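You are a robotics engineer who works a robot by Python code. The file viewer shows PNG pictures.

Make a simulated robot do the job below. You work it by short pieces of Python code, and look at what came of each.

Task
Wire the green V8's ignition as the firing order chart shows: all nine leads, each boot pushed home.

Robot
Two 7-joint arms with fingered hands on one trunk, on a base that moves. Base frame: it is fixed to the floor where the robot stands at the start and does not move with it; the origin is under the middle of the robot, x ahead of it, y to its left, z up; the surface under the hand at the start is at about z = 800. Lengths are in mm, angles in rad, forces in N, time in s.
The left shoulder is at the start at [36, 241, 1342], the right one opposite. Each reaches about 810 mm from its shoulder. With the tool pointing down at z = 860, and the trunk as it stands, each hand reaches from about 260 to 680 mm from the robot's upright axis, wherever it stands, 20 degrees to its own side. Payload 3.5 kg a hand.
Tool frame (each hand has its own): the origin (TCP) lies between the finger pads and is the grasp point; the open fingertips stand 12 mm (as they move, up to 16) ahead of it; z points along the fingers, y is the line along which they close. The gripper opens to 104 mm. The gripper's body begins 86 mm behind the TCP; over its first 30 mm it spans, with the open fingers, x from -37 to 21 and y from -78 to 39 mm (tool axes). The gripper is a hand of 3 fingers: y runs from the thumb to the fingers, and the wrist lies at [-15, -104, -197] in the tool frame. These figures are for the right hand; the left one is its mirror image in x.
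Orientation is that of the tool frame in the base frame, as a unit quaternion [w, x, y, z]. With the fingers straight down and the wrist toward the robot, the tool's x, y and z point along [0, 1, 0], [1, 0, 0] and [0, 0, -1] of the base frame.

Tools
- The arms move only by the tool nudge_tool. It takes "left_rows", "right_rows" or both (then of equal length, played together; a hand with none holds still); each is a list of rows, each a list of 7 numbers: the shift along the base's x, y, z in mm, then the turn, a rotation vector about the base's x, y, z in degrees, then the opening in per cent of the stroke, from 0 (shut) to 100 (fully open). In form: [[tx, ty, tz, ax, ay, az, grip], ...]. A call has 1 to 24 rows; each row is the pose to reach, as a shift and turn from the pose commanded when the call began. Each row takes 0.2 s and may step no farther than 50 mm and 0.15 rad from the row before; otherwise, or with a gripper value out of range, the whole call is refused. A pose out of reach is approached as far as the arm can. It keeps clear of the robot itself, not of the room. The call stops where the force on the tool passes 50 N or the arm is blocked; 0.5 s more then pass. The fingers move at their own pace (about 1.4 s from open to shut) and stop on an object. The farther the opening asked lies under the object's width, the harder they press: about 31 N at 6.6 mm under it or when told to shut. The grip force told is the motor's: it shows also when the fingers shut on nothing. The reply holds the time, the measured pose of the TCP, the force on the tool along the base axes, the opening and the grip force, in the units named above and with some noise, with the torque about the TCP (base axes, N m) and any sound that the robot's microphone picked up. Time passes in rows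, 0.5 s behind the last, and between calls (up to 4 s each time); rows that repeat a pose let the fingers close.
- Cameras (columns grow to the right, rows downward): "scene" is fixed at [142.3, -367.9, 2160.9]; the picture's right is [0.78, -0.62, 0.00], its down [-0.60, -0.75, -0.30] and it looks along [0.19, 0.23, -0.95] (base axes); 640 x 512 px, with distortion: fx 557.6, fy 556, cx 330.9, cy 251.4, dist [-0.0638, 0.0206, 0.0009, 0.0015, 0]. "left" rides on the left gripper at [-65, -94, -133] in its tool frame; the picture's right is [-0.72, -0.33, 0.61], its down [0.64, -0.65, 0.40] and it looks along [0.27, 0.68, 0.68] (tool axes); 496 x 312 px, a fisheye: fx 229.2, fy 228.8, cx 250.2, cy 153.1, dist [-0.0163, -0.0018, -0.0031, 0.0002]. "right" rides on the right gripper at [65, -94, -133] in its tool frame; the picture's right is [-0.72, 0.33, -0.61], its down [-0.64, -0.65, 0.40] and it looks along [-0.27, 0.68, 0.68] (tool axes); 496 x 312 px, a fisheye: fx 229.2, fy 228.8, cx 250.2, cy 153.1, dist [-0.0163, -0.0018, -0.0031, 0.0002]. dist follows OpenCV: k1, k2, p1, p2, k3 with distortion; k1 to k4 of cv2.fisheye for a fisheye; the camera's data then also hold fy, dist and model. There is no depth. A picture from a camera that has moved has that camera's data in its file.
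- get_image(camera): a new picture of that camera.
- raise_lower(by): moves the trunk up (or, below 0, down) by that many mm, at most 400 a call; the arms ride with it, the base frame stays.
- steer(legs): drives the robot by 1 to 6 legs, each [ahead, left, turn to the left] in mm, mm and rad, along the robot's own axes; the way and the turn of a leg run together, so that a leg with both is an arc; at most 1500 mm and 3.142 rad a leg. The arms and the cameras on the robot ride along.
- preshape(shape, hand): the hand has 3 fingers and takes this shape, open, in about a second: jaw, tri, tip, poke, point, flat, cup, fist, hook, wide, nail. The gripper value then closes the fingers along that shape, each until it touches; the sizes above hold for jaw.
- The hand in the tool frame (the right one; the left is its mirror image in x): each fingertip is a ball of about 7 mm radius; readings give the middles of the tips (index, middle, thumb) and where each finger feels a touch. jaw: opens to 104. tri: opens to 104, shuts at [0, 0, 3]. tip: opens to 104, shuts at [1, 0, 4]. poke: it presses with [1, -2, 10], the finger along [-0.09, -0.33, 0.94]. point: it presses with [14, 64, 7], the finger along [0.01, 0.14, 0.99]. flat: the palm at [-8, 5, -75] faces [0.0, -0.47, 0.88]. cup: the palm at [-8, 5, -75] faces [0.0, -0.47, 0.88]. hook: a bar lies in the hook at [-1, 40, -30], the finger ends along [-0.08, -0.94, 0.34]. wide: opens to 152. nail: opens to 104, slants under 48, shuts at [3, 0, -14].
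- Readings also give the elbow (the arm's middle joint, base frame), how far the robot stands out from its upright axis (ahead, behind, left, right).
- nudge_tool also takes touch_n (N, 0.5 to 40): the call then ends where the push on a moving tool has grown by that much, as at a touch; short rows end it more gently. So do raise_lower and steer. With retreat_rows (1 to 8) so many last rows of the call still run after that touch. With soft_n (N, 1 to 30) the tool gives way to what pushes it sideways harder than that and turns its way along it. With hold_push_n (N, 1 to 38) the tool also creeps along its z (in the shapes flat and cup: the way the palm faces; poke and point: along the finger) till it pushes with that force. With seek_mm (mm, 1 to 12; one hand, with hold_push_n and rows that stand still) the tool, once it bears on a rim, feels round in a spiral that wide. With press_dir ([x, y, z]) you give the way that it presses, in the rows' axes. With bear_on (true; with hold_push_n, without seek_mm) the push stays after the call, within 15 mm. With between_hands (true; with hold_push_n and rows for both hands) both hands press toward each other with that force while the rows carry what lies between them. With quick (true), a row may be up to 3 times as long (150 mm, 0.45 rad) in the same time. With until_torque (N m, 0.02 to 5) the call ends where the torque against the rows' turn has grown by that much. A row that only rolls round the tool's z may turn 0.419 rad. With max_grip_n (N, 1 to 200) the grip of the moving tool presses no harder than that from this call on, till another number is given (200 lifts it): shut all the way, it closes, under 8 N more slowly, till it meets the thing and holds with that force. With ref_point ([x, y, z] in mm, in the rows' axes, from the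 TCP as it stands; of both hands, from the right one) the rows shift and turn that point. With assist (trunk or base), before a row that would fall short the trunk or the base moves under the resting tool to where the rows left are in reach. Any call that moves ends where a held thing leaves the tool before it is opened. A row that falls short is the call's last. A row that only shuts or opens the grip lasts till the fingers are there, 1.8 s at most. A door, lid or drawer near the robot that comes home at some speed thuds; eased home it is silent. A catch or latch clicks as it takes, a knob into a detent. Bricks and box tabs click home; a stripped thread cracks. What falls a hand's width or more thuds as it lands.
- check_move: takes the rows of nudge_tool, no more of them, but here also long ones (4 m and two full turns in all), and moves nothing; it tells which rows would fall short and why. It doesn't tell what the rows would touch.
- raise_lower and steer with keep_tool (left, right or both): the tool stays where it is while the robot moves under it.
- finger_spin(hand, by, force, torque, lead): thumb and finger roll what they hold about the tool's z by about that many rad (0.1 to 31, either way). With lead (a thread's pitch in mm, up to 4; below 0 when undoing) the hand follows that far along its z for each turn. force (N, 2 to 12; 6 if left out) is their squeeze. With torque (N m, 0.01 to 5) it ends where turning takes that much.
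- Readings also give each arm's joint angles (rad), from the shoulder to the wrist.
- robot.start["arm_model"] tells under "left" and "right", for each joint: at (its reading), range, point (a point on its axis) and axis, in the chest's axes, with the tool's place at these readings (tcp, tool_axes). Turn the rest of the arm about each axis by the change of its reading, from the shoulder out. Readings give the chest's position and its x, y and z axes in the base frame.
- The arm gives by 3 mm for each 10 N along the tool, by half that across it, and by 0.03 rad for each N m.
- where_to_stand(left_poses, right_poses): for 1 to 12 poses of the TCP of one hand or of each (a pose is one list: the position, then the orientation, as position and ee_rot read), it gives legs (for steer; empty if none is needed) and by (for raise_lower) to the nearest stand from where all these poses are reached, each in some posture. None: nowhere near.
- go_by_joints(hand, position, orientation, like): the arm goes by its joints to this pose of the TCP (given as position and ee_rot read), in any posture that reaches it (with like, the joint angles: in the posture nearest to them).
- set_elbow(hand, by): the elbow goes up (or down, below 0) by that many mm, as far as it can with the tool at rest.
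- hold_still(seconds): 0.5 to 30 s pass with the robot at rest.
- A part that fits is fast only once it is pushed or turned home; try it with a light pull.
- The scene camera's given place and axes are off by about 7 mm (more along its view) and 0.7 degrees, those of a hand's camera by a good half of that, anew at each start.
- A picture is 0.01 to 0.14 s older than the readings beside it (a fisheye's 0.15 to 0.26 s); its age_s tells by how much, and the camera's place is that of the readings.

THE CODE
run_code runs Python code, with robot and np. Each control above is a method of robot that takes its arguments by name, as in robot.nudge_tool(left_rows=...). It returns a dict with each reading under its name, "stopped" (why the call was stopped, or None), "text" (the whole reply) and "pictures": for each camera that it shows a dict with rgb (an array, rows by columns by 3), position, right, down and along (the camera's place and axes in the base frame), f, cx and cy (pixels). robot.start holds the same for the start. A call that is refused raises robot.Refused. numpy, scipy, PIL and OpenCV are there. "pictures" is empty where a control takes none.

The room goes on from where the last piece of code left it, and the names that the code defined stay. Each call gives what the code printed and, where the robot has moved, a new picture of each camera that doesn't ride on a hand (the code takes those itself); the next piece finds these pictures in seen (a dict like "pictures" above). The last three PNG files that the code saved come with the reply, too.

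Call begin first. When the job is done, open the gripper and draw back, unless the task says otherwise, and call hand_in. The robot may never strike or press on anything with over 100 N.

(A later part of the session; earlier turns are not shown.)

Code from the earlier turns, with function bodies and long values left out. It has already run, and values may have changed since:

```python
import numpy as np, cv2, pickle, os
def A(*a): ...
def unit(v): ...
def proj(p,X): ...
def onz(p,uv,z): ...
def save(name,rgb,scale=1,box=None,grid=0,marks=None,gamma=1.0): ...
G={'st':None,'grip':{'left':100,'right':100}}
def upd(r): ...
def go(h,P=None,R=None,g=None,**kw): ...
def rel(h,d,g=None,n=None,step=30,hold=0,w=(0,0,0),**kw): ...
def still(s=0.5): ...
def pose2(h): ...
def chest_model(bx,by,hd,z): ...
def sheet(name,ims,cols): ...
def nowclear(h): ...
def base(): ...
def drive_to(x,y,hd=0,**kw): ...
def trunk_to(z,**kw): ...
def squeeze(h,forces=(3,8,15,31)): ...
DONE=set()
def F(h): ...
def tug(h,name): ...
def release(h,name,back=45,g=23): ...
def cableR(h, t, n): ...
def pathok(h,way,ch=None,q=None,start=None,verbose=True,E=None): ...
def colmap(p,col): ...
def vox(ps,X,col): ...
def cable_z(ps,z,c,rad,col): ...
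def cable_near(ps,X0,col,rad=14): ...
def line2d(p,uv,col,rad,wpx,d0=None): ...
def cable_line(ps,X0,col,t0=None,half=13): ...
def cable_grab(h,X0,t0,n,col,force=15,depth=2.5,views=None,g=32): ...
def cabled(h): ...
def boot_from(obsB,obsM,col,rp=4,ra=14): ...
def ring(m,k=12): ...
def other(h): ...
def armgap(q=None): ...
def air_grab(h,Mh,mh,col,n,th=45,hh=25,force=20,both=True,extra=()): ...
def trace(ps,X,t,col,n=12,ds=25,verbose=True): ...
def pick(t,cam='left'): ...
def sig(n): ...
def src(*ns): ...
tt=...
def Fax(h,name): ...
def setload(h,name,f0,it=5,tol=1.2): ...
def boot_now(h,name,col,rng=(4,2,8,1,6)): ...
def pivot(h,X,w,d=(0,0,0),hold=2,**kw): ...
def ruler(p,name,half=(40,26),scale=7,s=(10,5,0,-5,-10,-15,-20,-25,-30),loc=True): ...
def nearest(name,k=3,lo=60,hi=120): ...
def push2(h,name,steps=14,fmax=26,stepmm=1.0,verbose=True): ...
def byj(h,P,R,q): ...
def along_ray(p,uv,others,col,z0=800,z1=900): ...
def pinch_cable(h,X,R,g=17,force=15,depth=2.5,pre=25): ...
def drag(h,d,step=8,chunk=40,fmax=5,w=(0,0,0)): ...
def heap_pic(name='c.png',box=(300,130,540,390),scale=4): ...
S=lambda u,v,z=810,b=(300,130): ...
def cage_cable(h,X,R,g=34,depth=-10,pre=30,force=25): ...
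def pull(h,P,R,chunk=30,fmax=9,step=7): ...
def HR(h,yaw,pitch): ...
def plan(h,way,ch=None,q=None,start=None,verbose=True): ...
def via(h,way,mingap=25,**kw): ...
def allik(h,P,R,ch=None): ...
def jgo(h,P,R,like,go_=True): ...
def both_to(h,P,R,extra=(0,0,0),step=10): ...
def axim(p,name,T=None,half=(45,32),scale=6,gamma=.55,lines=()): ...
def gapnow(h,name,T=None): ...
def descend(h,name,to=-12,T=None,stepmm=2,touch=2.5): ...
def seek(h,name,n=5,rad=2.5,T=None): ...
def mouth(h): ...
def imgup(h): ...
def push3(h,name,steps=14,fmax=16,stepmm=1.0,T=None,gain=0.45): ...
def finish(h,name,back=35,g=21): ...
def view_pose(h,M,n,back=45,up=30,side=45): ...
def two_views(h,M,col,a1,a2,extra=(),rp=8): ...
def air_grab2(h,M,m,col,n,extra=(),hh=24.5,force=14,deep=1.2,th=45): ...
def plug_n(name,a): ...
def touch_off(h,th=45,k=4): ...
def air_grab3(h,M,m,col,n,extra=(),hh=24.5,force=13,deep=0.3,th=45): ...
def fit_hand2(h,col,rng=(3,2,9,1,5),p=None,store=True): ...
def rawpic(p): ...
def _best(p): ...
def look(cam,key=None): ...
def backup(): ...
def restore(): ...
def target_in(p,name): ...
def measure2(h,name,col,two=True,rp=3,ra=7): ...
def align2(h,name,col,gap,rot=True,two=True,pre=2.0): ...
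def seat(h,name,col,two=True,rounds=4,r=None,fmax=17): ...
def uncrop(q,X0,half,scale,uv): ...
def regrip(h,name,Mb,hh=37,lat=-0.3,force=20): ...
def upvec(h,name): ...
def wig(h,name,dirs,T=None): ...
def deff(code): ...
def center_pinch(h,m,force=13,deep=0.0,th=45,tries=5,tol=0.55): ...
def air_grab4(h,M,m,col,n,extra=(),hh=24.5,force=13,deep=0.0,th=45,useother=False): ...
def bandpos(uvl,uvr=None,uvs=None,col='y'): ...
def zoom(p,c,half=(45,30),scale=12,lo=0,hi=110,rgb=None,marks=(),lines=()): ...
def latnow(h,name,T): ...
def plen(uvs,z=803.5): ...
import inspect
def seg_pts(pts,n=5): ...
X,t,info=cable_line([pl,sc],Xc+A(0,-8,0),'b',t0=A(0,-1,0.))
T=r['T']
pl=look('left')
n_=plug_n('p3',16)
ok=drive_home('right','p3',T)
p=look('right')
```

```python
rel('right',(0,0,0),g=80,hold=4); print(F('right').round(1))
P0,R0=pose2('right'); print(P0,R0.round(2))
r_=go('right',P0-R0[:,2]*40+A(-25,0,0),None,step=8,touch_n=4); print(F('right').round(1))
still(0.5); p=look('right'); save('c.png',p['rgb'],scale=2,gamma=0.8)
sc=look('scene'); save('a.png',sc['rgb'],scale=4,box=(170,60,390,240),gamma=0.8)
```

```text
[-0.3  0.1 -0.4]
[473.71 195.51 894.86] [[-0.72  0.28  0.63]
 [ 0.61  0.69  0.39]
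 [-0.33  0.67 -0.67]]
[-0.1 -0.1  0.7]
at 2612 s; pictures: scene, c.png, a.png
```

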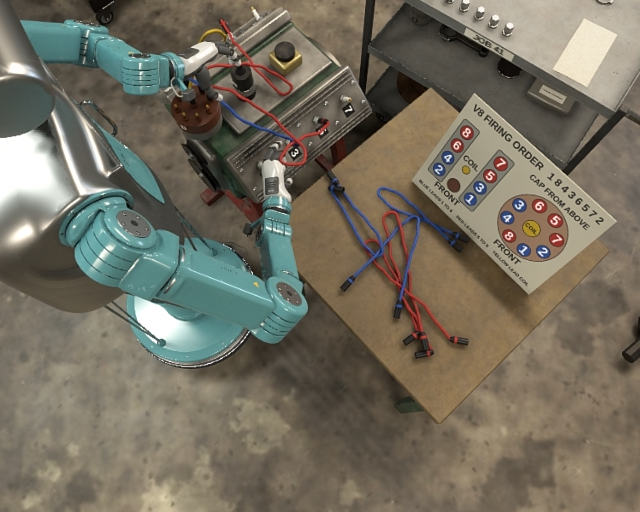

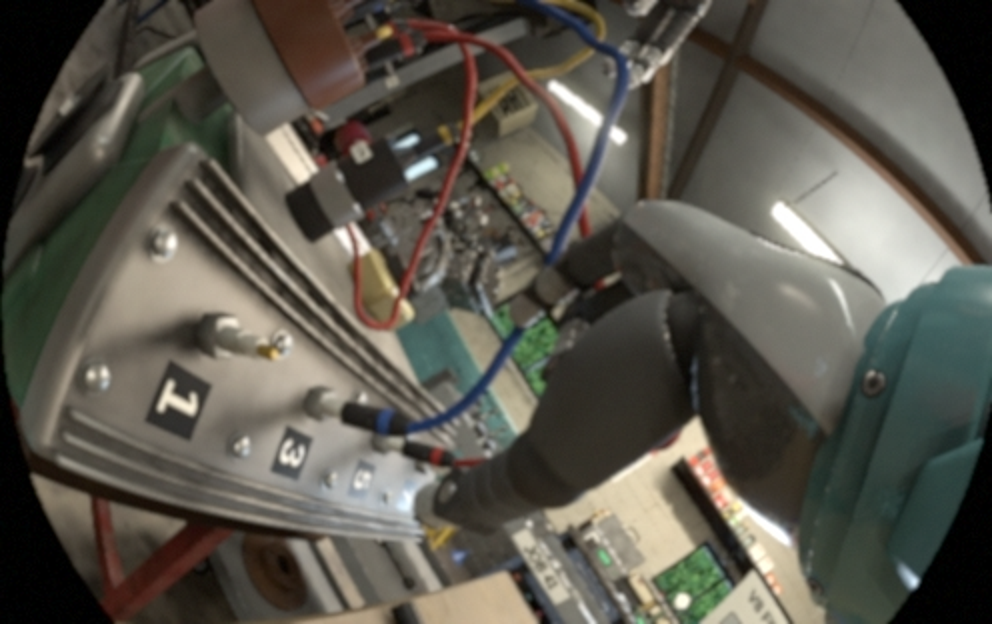

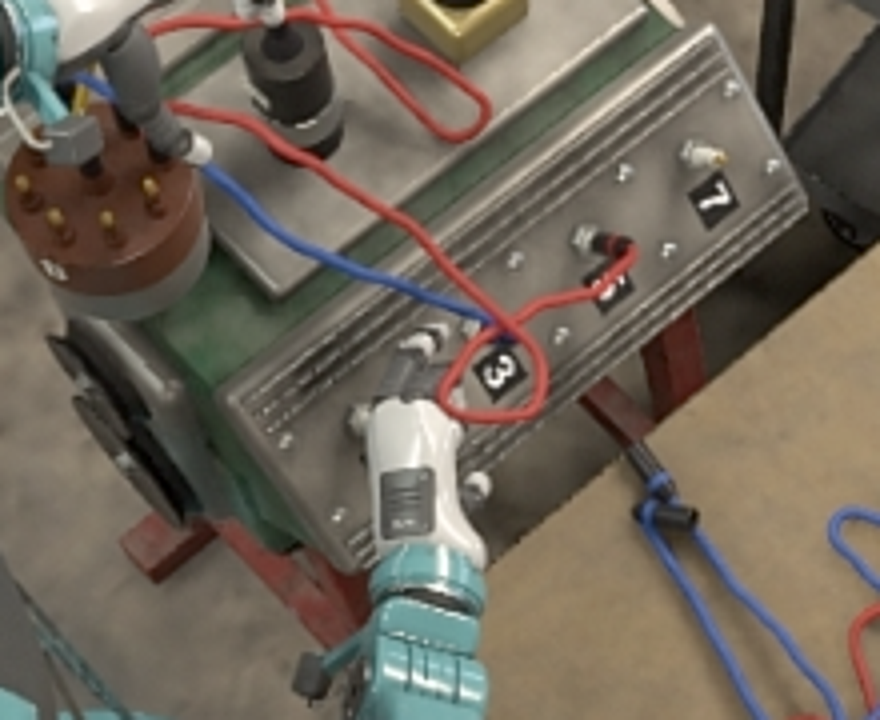

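```python
go('right',A(385,150,945),None,g=40,step=15,touch_n=5)
go('left',pose2('left')[0]+A(-20,0,70),None,step=20)
go('right',A(370,100,1020),None,step=20)
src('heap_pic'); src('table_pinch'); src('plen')
sc=look('scene'); save('a.png',sc['rgb'],scale=5,box=(310,160,490,370),gamma=0.8,grid=20)
```

```text
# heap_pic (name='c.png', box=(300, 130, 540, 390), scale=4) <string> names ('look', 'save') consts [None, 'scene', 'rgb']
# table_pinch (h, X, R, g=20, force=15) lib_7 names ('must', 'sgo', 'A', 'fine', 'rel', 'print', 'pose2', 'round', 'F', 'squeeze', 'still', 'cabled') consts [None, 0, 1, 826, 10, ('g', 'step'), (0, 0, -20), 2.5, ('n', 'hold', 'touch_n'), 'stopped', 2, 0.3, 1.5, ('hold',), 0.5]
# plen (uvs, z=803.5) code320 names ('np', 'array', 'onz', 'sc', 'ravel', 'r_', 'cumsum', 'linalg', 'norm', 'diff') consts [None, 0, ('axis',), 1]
at 2617 s; pictures: scene, a.png
```

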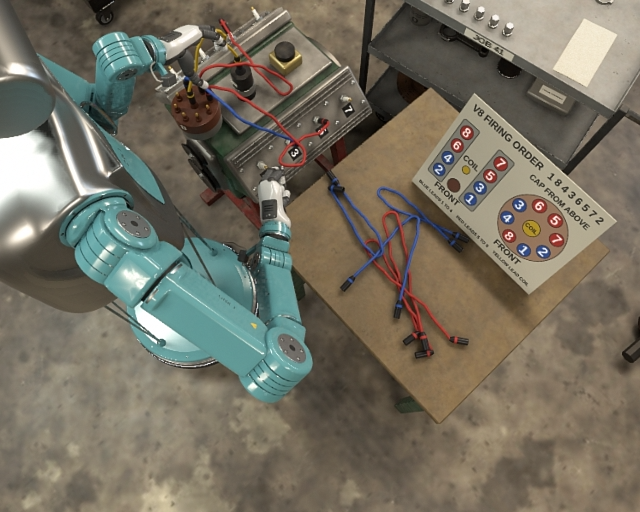

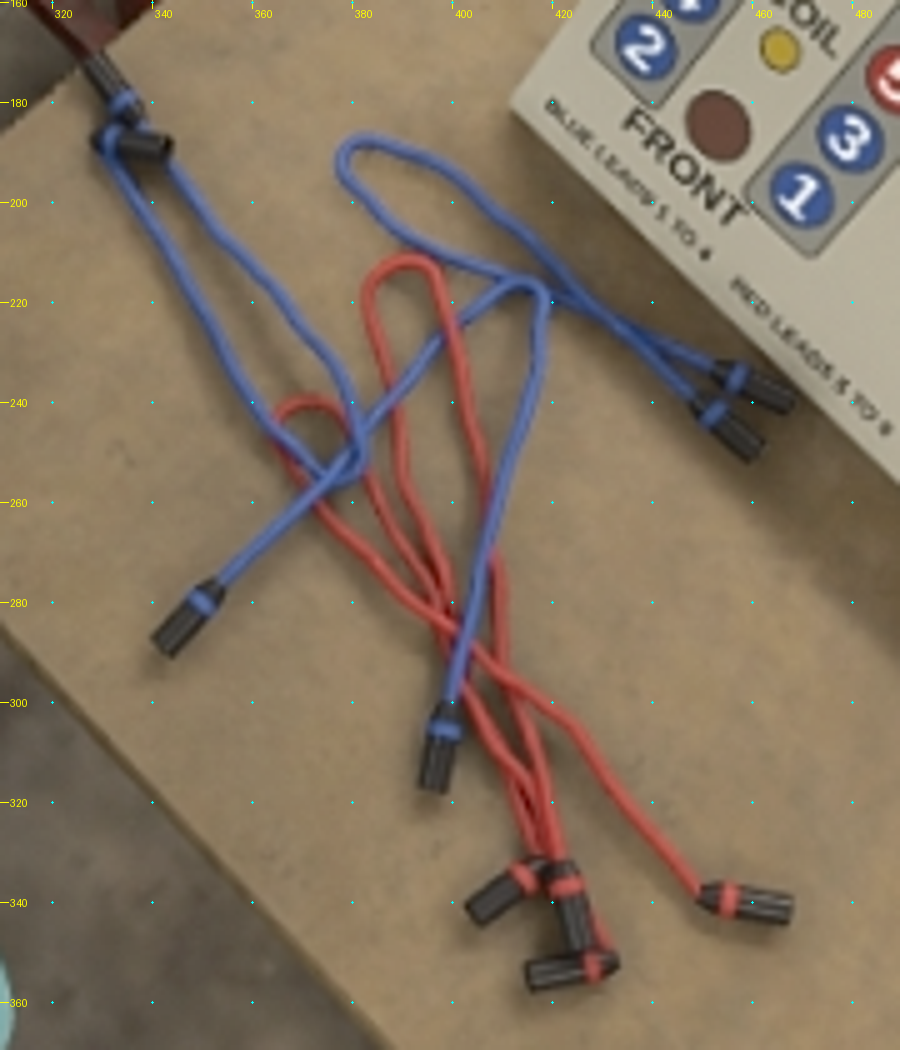

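```python
print(plen([(449,238),(440,232),(428,224),(416,211),(405,199),(396,192),(384,187),(379,189),(378,194),(383,202),(392,208),(405,213),(420,218),(436,226),(451,232)]))
print(onz(sc,(412,182),800),onz(sc,(490,255),800))
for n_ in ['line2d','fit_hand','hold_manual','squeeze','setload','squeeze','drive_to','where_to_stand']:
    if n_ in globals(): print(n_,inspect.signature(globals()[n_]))
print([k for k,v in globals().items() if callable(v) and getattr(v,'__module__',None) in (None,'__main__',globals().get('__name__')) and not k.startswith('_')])
```

```text
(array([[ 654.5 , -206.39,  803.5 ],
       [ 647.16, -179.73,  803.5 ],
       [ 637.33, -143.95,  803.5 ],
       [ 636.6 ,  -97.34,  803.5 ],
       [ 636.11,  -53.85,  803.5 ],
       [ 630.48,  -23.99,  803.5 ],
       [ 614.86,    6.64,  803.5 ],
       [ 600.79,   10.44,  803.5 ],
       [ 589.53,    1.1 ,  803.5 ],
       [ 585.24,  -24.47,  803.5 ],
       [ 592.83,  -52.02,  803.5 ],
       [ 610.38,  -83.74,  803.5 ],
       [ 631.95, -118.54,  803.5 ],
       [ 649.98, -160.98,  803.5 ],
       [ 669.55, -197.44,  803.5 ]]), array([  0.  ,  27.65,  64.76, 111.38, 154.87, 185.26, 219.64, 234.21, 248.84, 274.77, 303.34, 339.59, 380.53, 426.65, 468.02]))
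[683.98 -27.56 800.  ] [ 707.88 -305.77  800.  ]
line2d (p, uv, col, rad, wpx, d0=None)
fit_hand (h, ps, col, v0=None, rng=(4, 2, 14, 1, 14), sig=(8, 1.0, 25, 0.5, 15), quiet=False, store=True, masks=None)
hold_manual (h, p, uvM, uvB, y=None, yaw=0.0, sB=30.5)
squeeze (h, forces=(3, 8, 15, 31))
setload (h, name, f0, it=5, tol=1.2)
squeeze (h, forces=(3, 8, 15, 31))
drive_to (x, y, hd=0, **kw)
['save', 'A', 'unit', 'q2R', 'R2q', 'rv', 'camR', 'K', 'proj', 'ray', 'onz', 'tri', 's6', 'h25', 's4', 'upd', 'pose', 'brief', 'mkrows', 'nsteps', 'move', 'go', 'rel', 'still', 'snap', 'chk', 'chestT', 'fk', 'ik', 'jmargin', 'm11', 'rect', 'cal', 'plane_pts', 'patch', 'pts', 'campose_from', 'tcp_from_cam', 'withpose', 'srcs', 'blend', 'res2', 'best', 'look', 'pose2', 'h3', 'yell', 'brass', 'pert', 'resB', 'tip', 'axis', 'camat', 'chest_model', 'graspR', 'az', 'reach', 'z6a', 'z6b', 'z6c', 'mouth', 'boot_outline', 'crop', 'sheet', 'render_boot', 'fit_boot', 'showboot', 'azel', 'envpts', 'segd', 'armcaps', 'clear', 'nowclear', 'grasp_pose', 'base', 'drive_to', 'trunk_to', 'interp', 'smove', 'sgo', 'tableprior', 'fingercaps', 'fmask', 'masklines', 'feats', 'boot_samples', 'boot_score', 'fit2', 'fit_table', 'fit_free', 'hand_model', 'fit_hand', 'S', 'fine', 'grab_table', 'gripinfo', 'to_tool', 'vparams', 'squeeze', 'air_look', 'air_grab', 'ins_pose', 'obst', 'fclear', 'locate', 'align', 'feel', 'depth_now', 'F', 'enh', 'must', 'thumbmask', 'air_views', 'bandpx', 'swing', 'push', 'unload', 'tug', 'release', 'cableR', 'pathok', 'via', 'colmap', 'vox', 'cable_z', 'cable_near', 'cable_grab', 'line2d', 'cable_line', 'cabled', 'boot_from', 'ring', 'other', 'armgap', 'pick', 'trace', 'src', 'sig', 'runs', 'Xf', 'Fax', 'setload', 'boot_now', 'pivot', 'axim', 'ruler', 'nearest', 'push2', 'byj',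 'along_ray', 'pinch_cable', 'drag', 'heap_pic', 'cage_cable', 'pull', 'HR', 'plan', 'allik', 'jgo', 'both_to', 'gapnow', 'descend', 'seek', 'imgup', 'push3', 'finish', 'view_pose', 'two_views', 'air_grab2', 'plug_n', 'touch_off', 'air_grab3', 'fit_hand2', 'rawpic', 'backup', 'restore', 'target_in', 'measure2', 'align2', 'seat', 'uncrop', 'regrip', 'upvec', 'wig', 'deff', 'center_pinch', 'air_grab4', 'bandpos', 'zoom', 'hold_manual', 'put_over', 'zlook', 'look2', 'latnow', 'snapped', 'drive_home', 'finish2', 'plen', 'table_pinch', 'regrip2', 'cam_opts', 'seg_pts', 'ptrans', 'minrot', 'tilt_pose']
at 2617 s; pictures: none, as the robot has not moved
```

```python
upd(robot.preshape(shape='jaw',hand='right')); G['grip']['right']=30
upd(robot.preshape(shape='tip',hand='left')); G['grip']['left']=30
via('right',[(A(400,60,1060),HR('right',10,10))],g=22)
via('left',[(A(400,420,1290),HR('left',0,15))],g=30) if False else go('left',pose2('left')[0]+A(0,30,20),None,g=30)
drive_to(0,60); drive_to(50,60); trunk_to(1280)
print(base(),pose2('left')[0],pose2('right')[0])
XD=A(636,-62,803.5); RD_=HR('right',0,1)
print(plan('right',[(XD+A(-25,-10,90),RD_),(XD,RD_)]))
via('right',[(XD+A(-25,-10,85),RD_)],g=22)
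still(0.8); p=look('right'); pl=look('left'); sc=look('scene')
save('c.png',p['rgb'],scale=2,gamma=0.8,marks=proj(p,np.array([XD])))
save('b.png',pl['rgb'],scale=2,gamma=0.8,marks=proj(pl,np.array([XD])))
```

```text
right path fails in leg 0 [ 394.   68. 1052.] [ 1.72  0.97 -2.55  2.37  2.84  1.03 -1.17]
Traceback (most recent call last):
  File "code395", line 3, in <module>
    via('right',[(A(400,60,1060),HR('right',10,10))],g=22)
    ~~~^^^^^^^^^^^^^^^^^^^^^^^^^^^^^^^^^^^^^^^^^^^^^^^^^^^
Halt: no path
at 2620 s; pictures: scene
```

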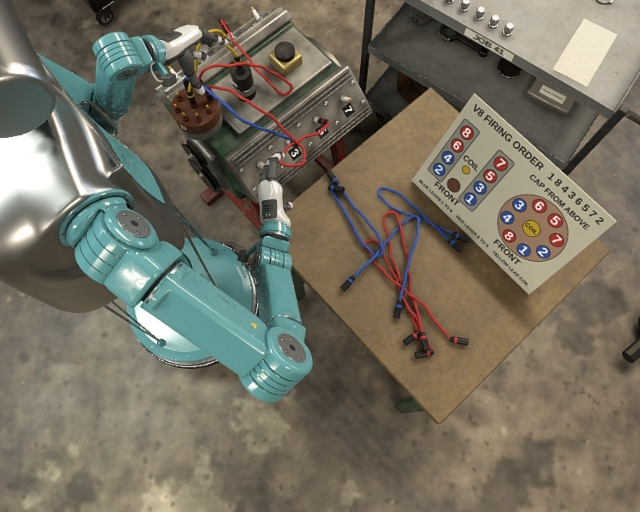

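```python
print(G['st']['right_joint angles'],G['st']['left_joint angles'])
print([ (j['range']) for j in robot.start['arm_model']['right']['joints']] if 'joints' in robot.start['arm_model']['right'] else robot.start['arm_model']['right'].keys())
XD=A(636,-62,803.5); RD_=HR('right',0,1)
ch=chest_model(50,60,0,1280)
print(allik('right',XD,RD_,ch))
ch2=chest_model(-90,580,0,1500)
for yaw in (45,70,95):
    print(yaw,allik('right',A(330,490,1290),HR('right',yaw,15),ch2))
```

```text
[0.618, 1.194, -1.597, 2.019, 1.314, 0.562, -0.82] [0.319, -0.075, -0.75, 2.456, -0.586, -2.007, 0.902]
dict_keys(['at', 'range', 'point', 'axis', 'slides', 'tcp', 'tool_axes'])
[(array([ 0.86,  0.29, -1.16,  1.12,  0.29, -0.91,  0.99]), 0.7, 44, 209), (array([ 0.62,  0.09, -0.57,  1.12,  0.01, -0.97,  0.57]), 0.49, 44, 202)]
45 [(array([ 1.02,  0.89, -1.1 ,  2.24,  0.88, -0.98,  0.54]), 0.27, 367, 90), (array([ 0.58,  0.57, -0.54,  2.24,  0.82, -1.35,  0.2 ]), 0.27, 367, 90), (array([ 1.44,  0.95, -1.59,  2.24,  0.84, -0.77,  0.78]), 0.27, 367, 90), (array([ 1.84,  0.88, -2.05,  2.24,  0.71, -0.58,  1.09]), 0.27, 367, 90), (array([ 0.39,  0.07, -0.16,  2.24, -2.55,  1.73,  2.91]), 0.09, 304, 90)]
70 [(array([ 1.1 ,  0.89, -1.14,  2.  ,  1.53, -0.85, -0.26]), 0.51, 367, 141), (array([ 0.69,  0.63, -0.56,  2.  ,  1.32, -1.27, -0.33]), 0.51, 367, 141), (array([ 1.61,  0.93, -1.77,  2.  , -1.39,  0.52,  2.84]), 0.16, 367, 141), (array([ 1.17,  0.91, -1.22,  2.  , -1.59,  0.8 ,  2.88]), 0.12, 367, 141), (array([ 2.15,  0.7 , -2.48,  2.  , -0.07,  0.16,  1.75]), 0.08, 367, 141)]
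95 [(array([ 1.09,  0.73, -1.04,  1.7 ,  1.91, -1.18, -0.89]), 0.82, 368, 139), (array([ 1.28,  0.79, -1.31,  1.7 , -1.06,  1.03,  2.18]), 0.82, 368, 139), (array([ 0.9 ,  0.6 , -0.72,  1.7 ,  1.72, -1.39, -0.83]), 0.62, 368, 139), (array([ 1.77,  0.76, -1.99,  1.7 , -0.55,  0.76,  1.85]), 0.58, 368, 139)]
at 2620 s; pictures: none, as the robot has not moved
```

```python
go('right',A(420,90,1060),None,g=22,step=20)
go('left',pose2('left')[0]+A(60,60,20),None,g=30,step=20)
drive_to(0,60); drive_to(50,60)
print(base(),pose2('left')[0],pose2('right')[0])
jgo('right',A(560,-100,1010),HR('right',0,5),A(0.6,0.4,-0.9,1.7,0.2,-1.1,0.7))
trunk_to(1280)
print(G['st']['right_joint angles'],pose2('left')[0],pose2('right')[0])
via('right',[(XD+A(-25,-10,85),RD_)],g=22)
still(0.8); p=look('right'); pl=look('left'); sc=look('scene')
save('c.png',p['rgb'],scale=2,gamma=0.8,marks=proj(p,np.array([XD])))
save('b.png',pl['rgb'],scale=2,gamma=0.8,marks=proj(pl,np.array([XD])))
```

```text
[50.3  63.6   0.02] [ 484.85  195.45 1205.72] [ 466.5  -109.36 1060.17]
right joint path clear 220 armgap 198 tcp box [ 459. -109.  999.] [ 560.  -40. 1061.]
[0.56, 0.527, -0.796, 1.812, 0.204, -1.299, 0.864]
[0.393, 0.335, -0.501, 1.883, 0.063, -1.365, 0.59] [ 484.3   195.38 1103.75] [559.63 -99.38 909.21]
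right path: margin 0.63 clear 108 armgap 211 [ 0.6  0.2 -0.6  1.5  0.1 -1.3  0.6]
at 2637 s; pictures: scene, c.png, b.png
```

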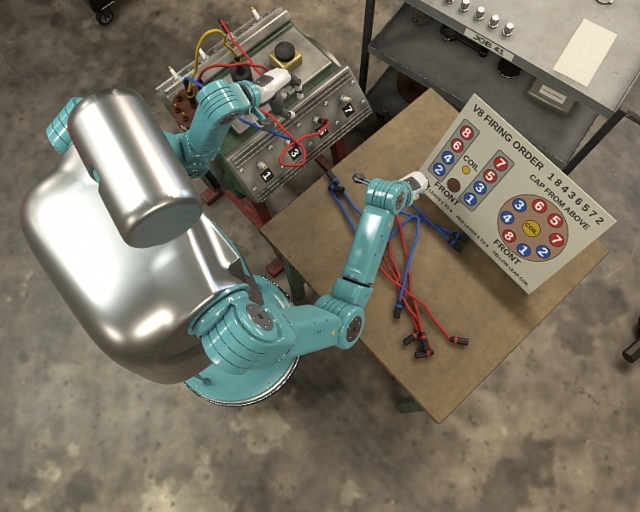

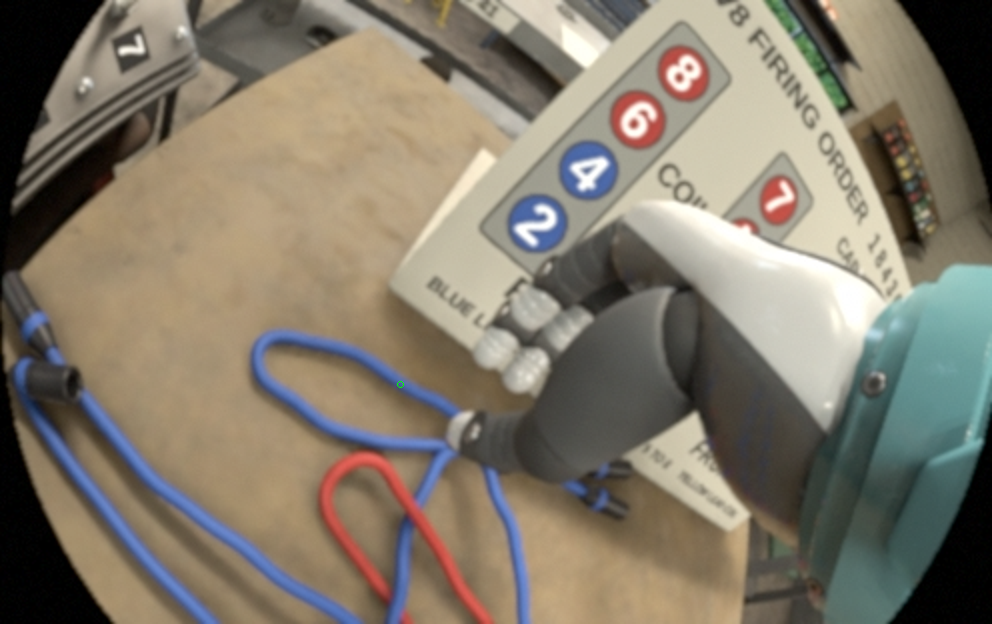

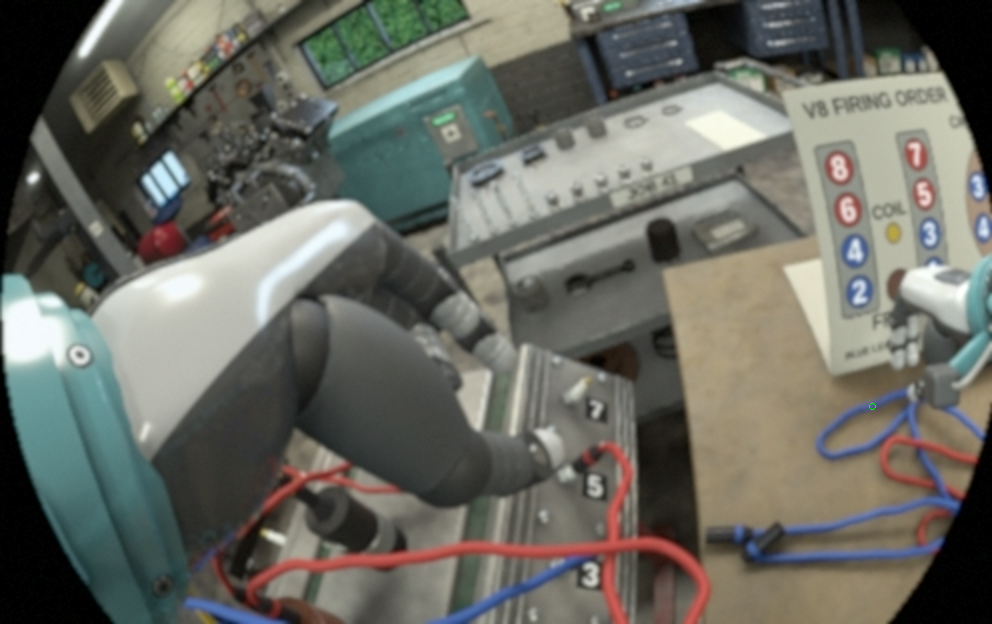

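```python
go('left',pose2('left')[0]+A(0,0,50),None,step=20)
u,d,s=line2d(p,proj(p,XD)[0],'b',12,8); Xa=onz(p,u,803.3); Xb_=onz(p,u+d*8,803.3)
print(Xa,unit(Xb_-Xa),s)
X,t,info=cable_line([p,pl],XD,'b',t0=A(0,1.,0)); print(X.round(1),t.round(2),info)
Xa=np.ravel(Xa); tt=unit(np.ravel(Xb_)-Xa); tt*=np.sign(tt[1]); yaw=np.degrees(np.arctan2(-tt[0],tt[1])); print(yaw)
RD_=HR('right',float(np.clip(yaw,-15,15)),1)
table_pinch('right',Xa,RD_)
p=look('right'); save('c.png',p['rgb'],scale=2,gamma=0.8)
```

```text
off left 30.2 mm 0 deg
[637.28 -62.07 803.3 ] [ 0.12 -0.99  0.  ] 0.9646259055137634
Traceback (most recent call last):
  File "code398", line 4, in <module>
    X,t,info=cable_line([p,pl],XD,'b',t0=A(0,1.,0)); print(X.round(1),t.round(2),info)
             ~~~~~~~~~~^^^^^^^^^^^^^^^^^^^^^^^^^^^^
numpy.linalg.LinAlgError: SVD did not converge in Linear Least Squares
at 2638 s; pictures: scene
```

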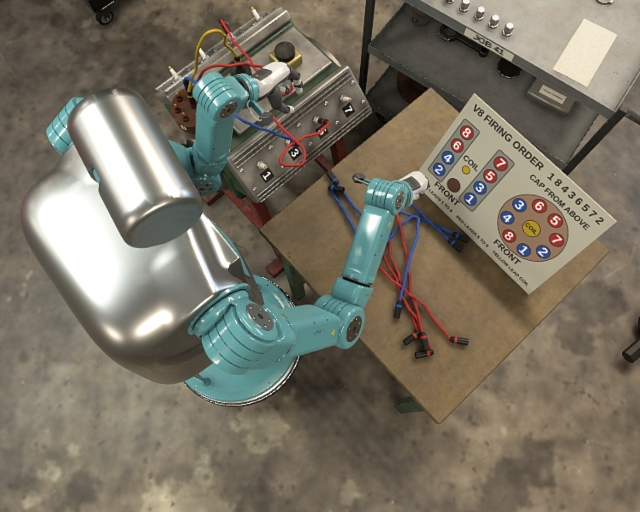

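```python
print(nowclear('left'),G['st']['left_joint angles'])
Xa=np.ravel(Xa); RD_=HR('right',6,1)
table_pinch('right',Xa,RD_)
p=look('right'); save('c.png',p['rgb'],scale=2,gamma=0.8)
```

```text
{'upper': 125, 'fore': 129, 'wrist': 277, 'cam': 367, 'palm': 277} [0.482, -0.182, -0.384, 2.45, -0.469, -2.016, 0.581]
STOPPED: stopped in row 9 (right hand): the force on the tool changed by as much as was asked; the commanded pose now lies on the row's line, as far along as the tool got
stopped in row 9 (right hand): the force on the tool changed by as much as was asked; the commanded pose now lies on the row's line, as far along as the tool got [638.1 -63.1 812.7] [ 0.3 -0.2  0.7]
15 right w 0.3 gf 14.8 tips [[7.3, 4.9, 5.1], [-10.5, 4.7, 5.7], [-0.2, -12.5, 4.8]] touch [None, [-7.2, 3.8, 13.8], [3.0, -17.2, 13.3]]
[0.33 1.09 2.61]
right tip spread 14.8 gf 14.8
at 2645 s; pictures: scene, c.png
```

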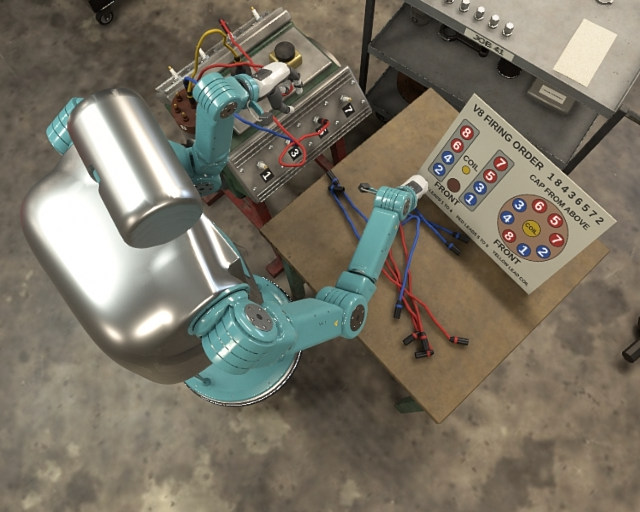

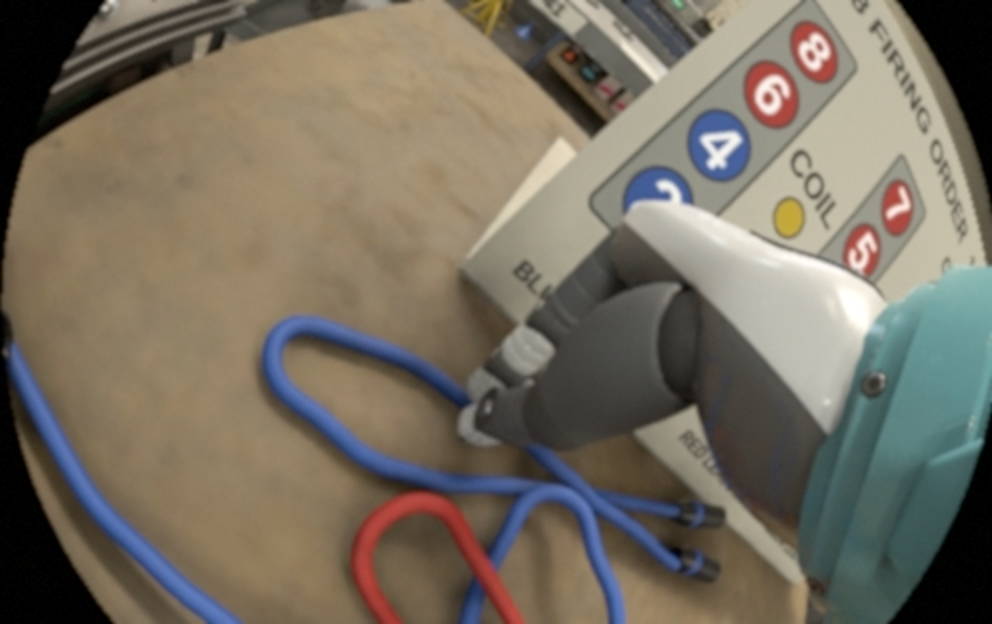

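```python
ok=pull('right',A(628,-20,840),RD_,chunk=25,fmax=4,step=6)
if ok: ok=pull('right',A(615,30,900),RD_,chunk=30,fmax=4,step=7)
still(0.6); p=look('right'); save('c.png',p['rgb'],scale=2,gamma=0.8)
pl=look('left'); save('b.png',pl['rgb'],scale=2,gamma=0.8)
```

```text
[635. -50. 822.] [0.3 0.  0.2] [ 0.1  0.2 -0.2] sp 8.6  53
[630. -34. 833.] [ 0.3 -0.3 -0.1] [ 0.1 -0.2 -0.2] sp 8.7  61
[628. -19. 839.] [ 0.2 -0.2 -0.4] [0.1 0.1 0.2] sp 8.7  65
[624.  -3. 861.] [-0.1  0.1 -0.5] [ 0.2  0.4 -0.1] sp 8.8  80
[618.  13. 880.] [-0.1  0.1 -0.5] [ 0.   0.4 -0.1] sp 9.6  96
[615.  30. 900.] [ 0. -0.  0.] [-0.  -0.3  0.1] sp 8.5  113
at 2654 s; pictures: scene, c.png, b.png
```

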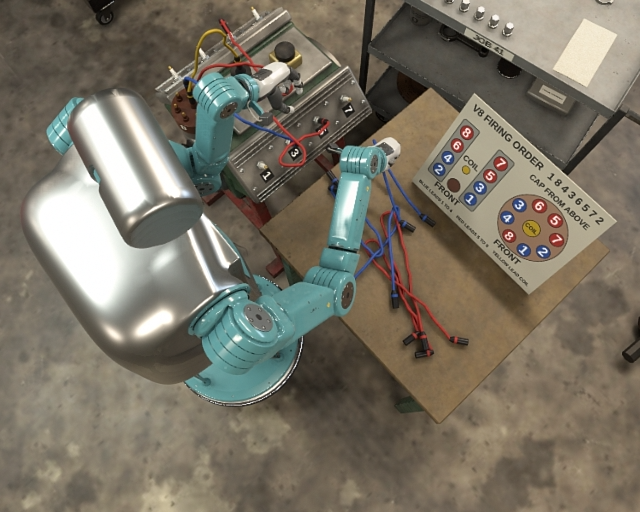

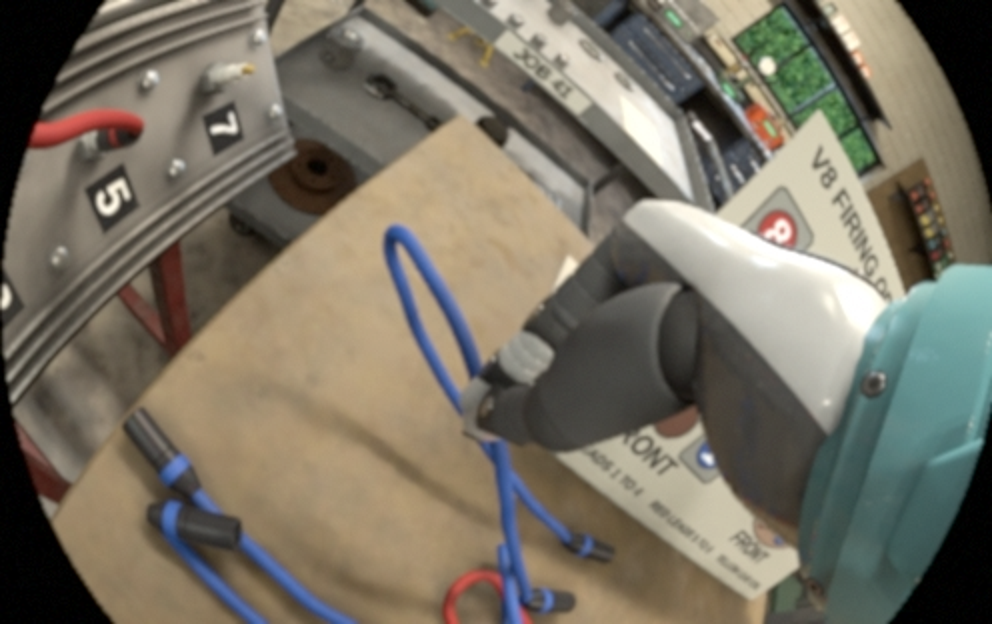

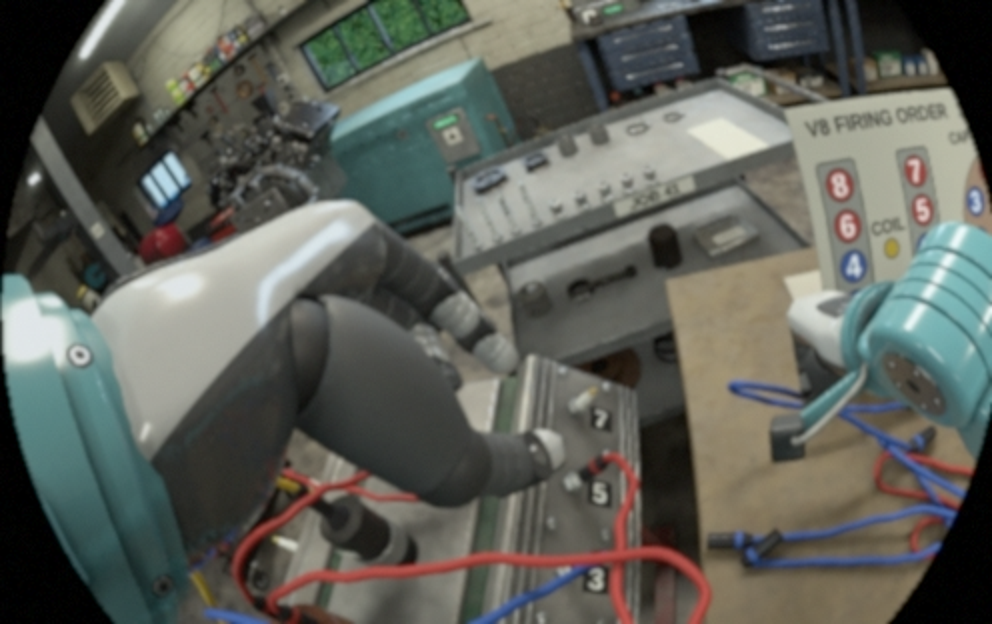

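```python
sc=look('scene'); save('a.png',sc['rgb'],scale=6,box=(340,150,460,290),gamma=0.8,grid=20)
save('b.png',p['rgb'],scale=7,box=(200,200,330,312),gamma=0.8)
save('c.png',pl['rgb'],scale=7,box=(360,170,496,290),gamma=0.8)
```

```text
at 2654 s; pictures: a.png, b.png, c.png
```

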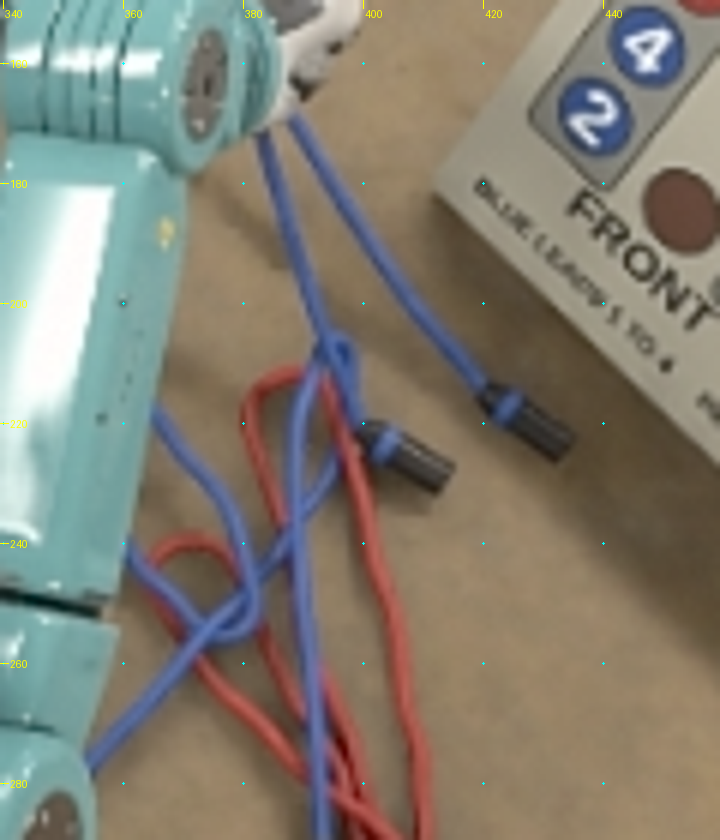

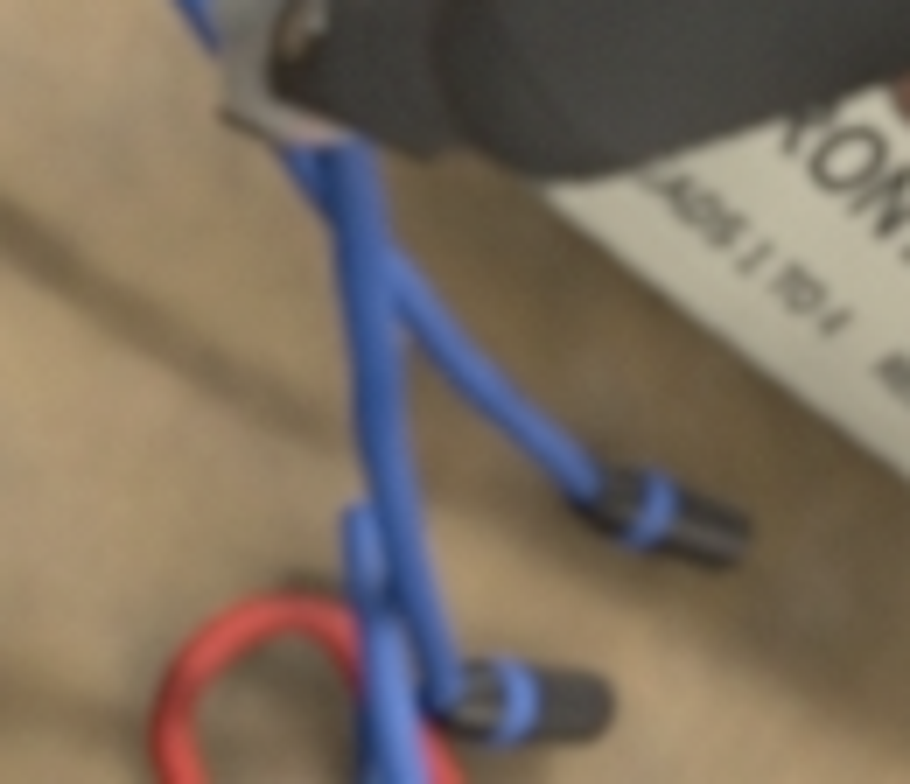

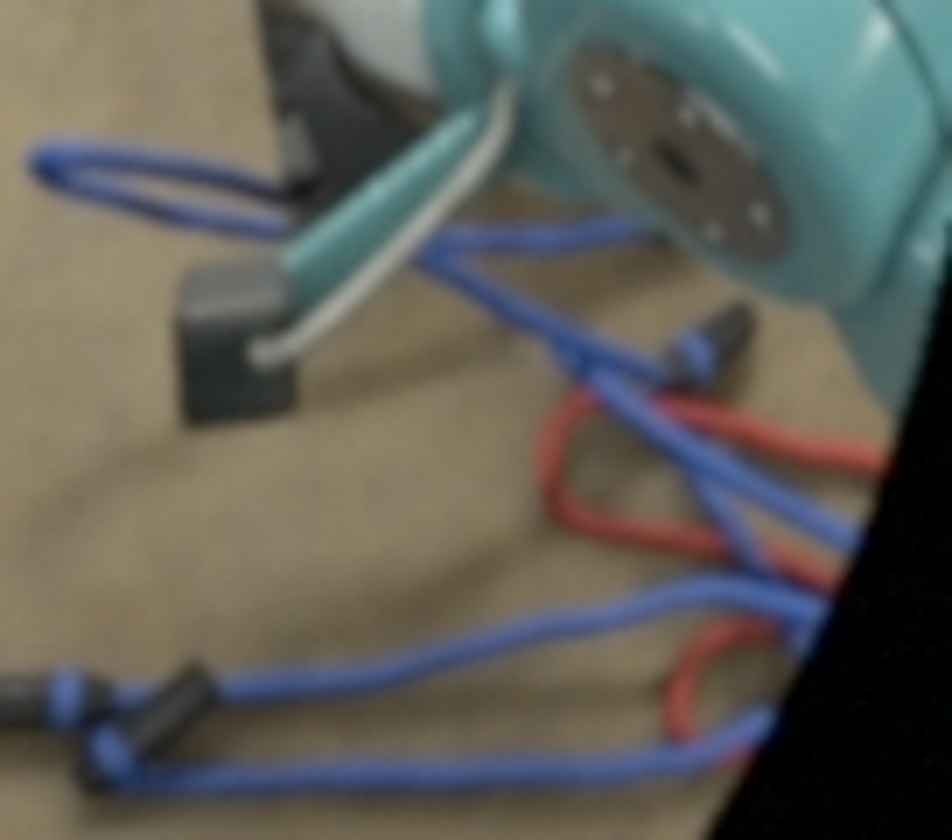

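```python
ok=pull('right',A(640,55,985),RD_,chunk=30,fmax=4,step=7)
still(0.8); sc=look('scene'); save('a.png',sc['rgb'],scale=5,box=(320,120,480,300),gamma=0.8,grid=20)
p=look('right'); save('c.png',p['rgb'],scale=2,gamma=0.8)
```

```text
[623.  38. 922.] [-0.3  0.1 -0.3] [0.2 0.5 0.3] sp 8.5  120
[626.  42. 944.] [-0.1  0.  -0.4] [ 0.1  0.1 -0.8] sp 8.5  128
[634.  52. 962.] [-0.3 -0.4 -0.3] [0.  0.  0.1] sp 8.5  133
[638.  53. 983.] [ 0.  -0.4 -0.3] [ 0.  -0.   0.2] sp 8.5  140
at 2662 s; pictures: scene, a.png, c.png
```

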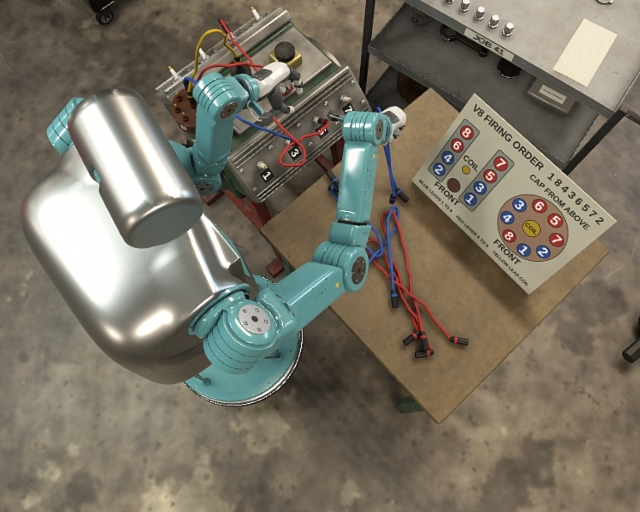

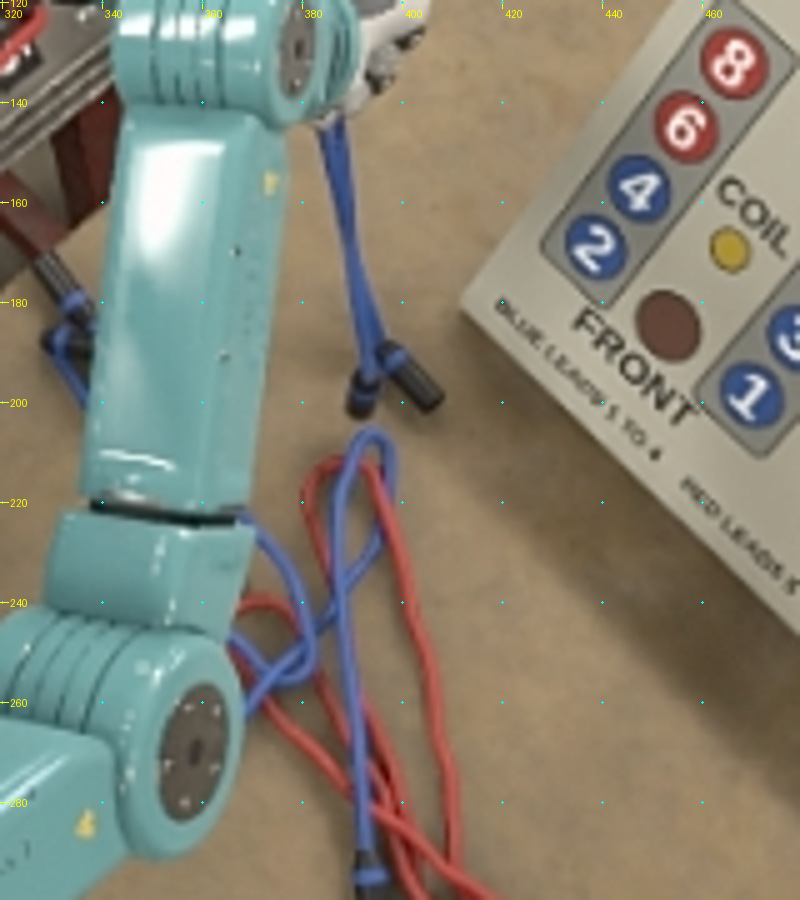

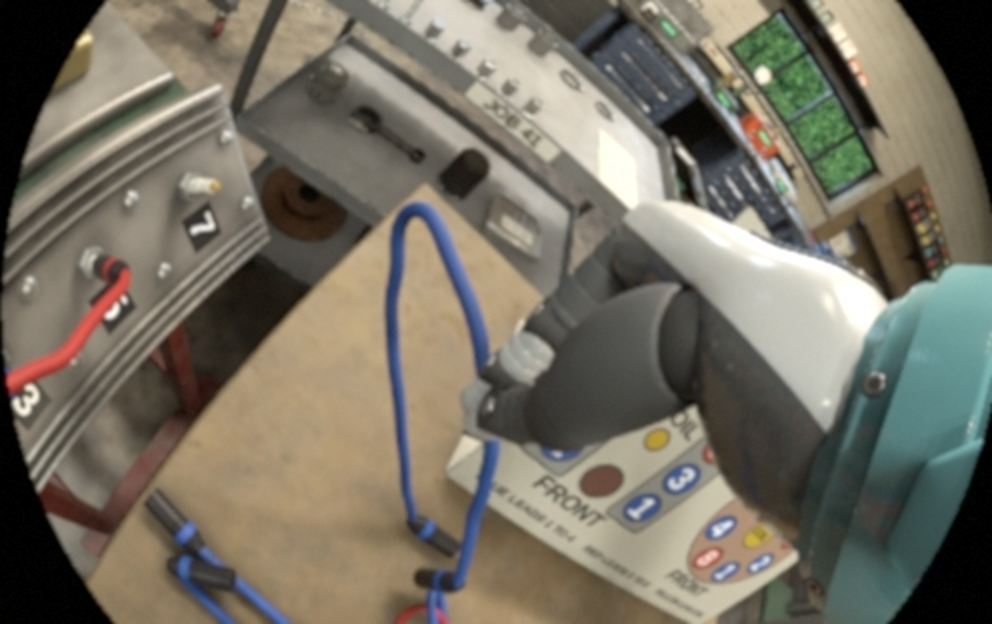

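```python
ok=pull('right',A(600,40,1060),HR('right',8,8),chunk=40,fmax=4,step=8)
r_=upd(robot.raise_lower(by=120.)); print(r_['stopped'],pose2('right')[0],pose2('left')[0]); cabled('right')
via('left',[(A(520,270,1230),HR('left',-60,10))],step=20)
still(1.5); p=look('right'); save('c.png',p['rgb'],scale=2,gamma=0.8)
pl=look('left'); save('b.png',pl['rgb'],scale=2,gamma=0.8)
```

```text
[ 626.   48. 1009.] [-0.2 -0.6 -0.1] [-0.3  0.3  0. ] sp 8.5  163
[ 611.   45. 1036.] [-0.1  0.2 -0.8] [ 0.2 -0.1  0.4] sp 8.5  190
[ 602.   39. 1060.] [-0.3  0.1 -0.7] [0.3 0.1 0. ] sp 8.5  211
None [ 601.73   39.82 1179.2 ] [ 484.39  196.41 1242.85]
right tip spread 8.5 gf 15.1
left path: margin 0.06 clear 144 armgap 71 [ 0.8  0.8 -0.5  1.8  1.5 -1.4 -0.4]
at 2676 s; pictures: scene, c.png, b.png
```

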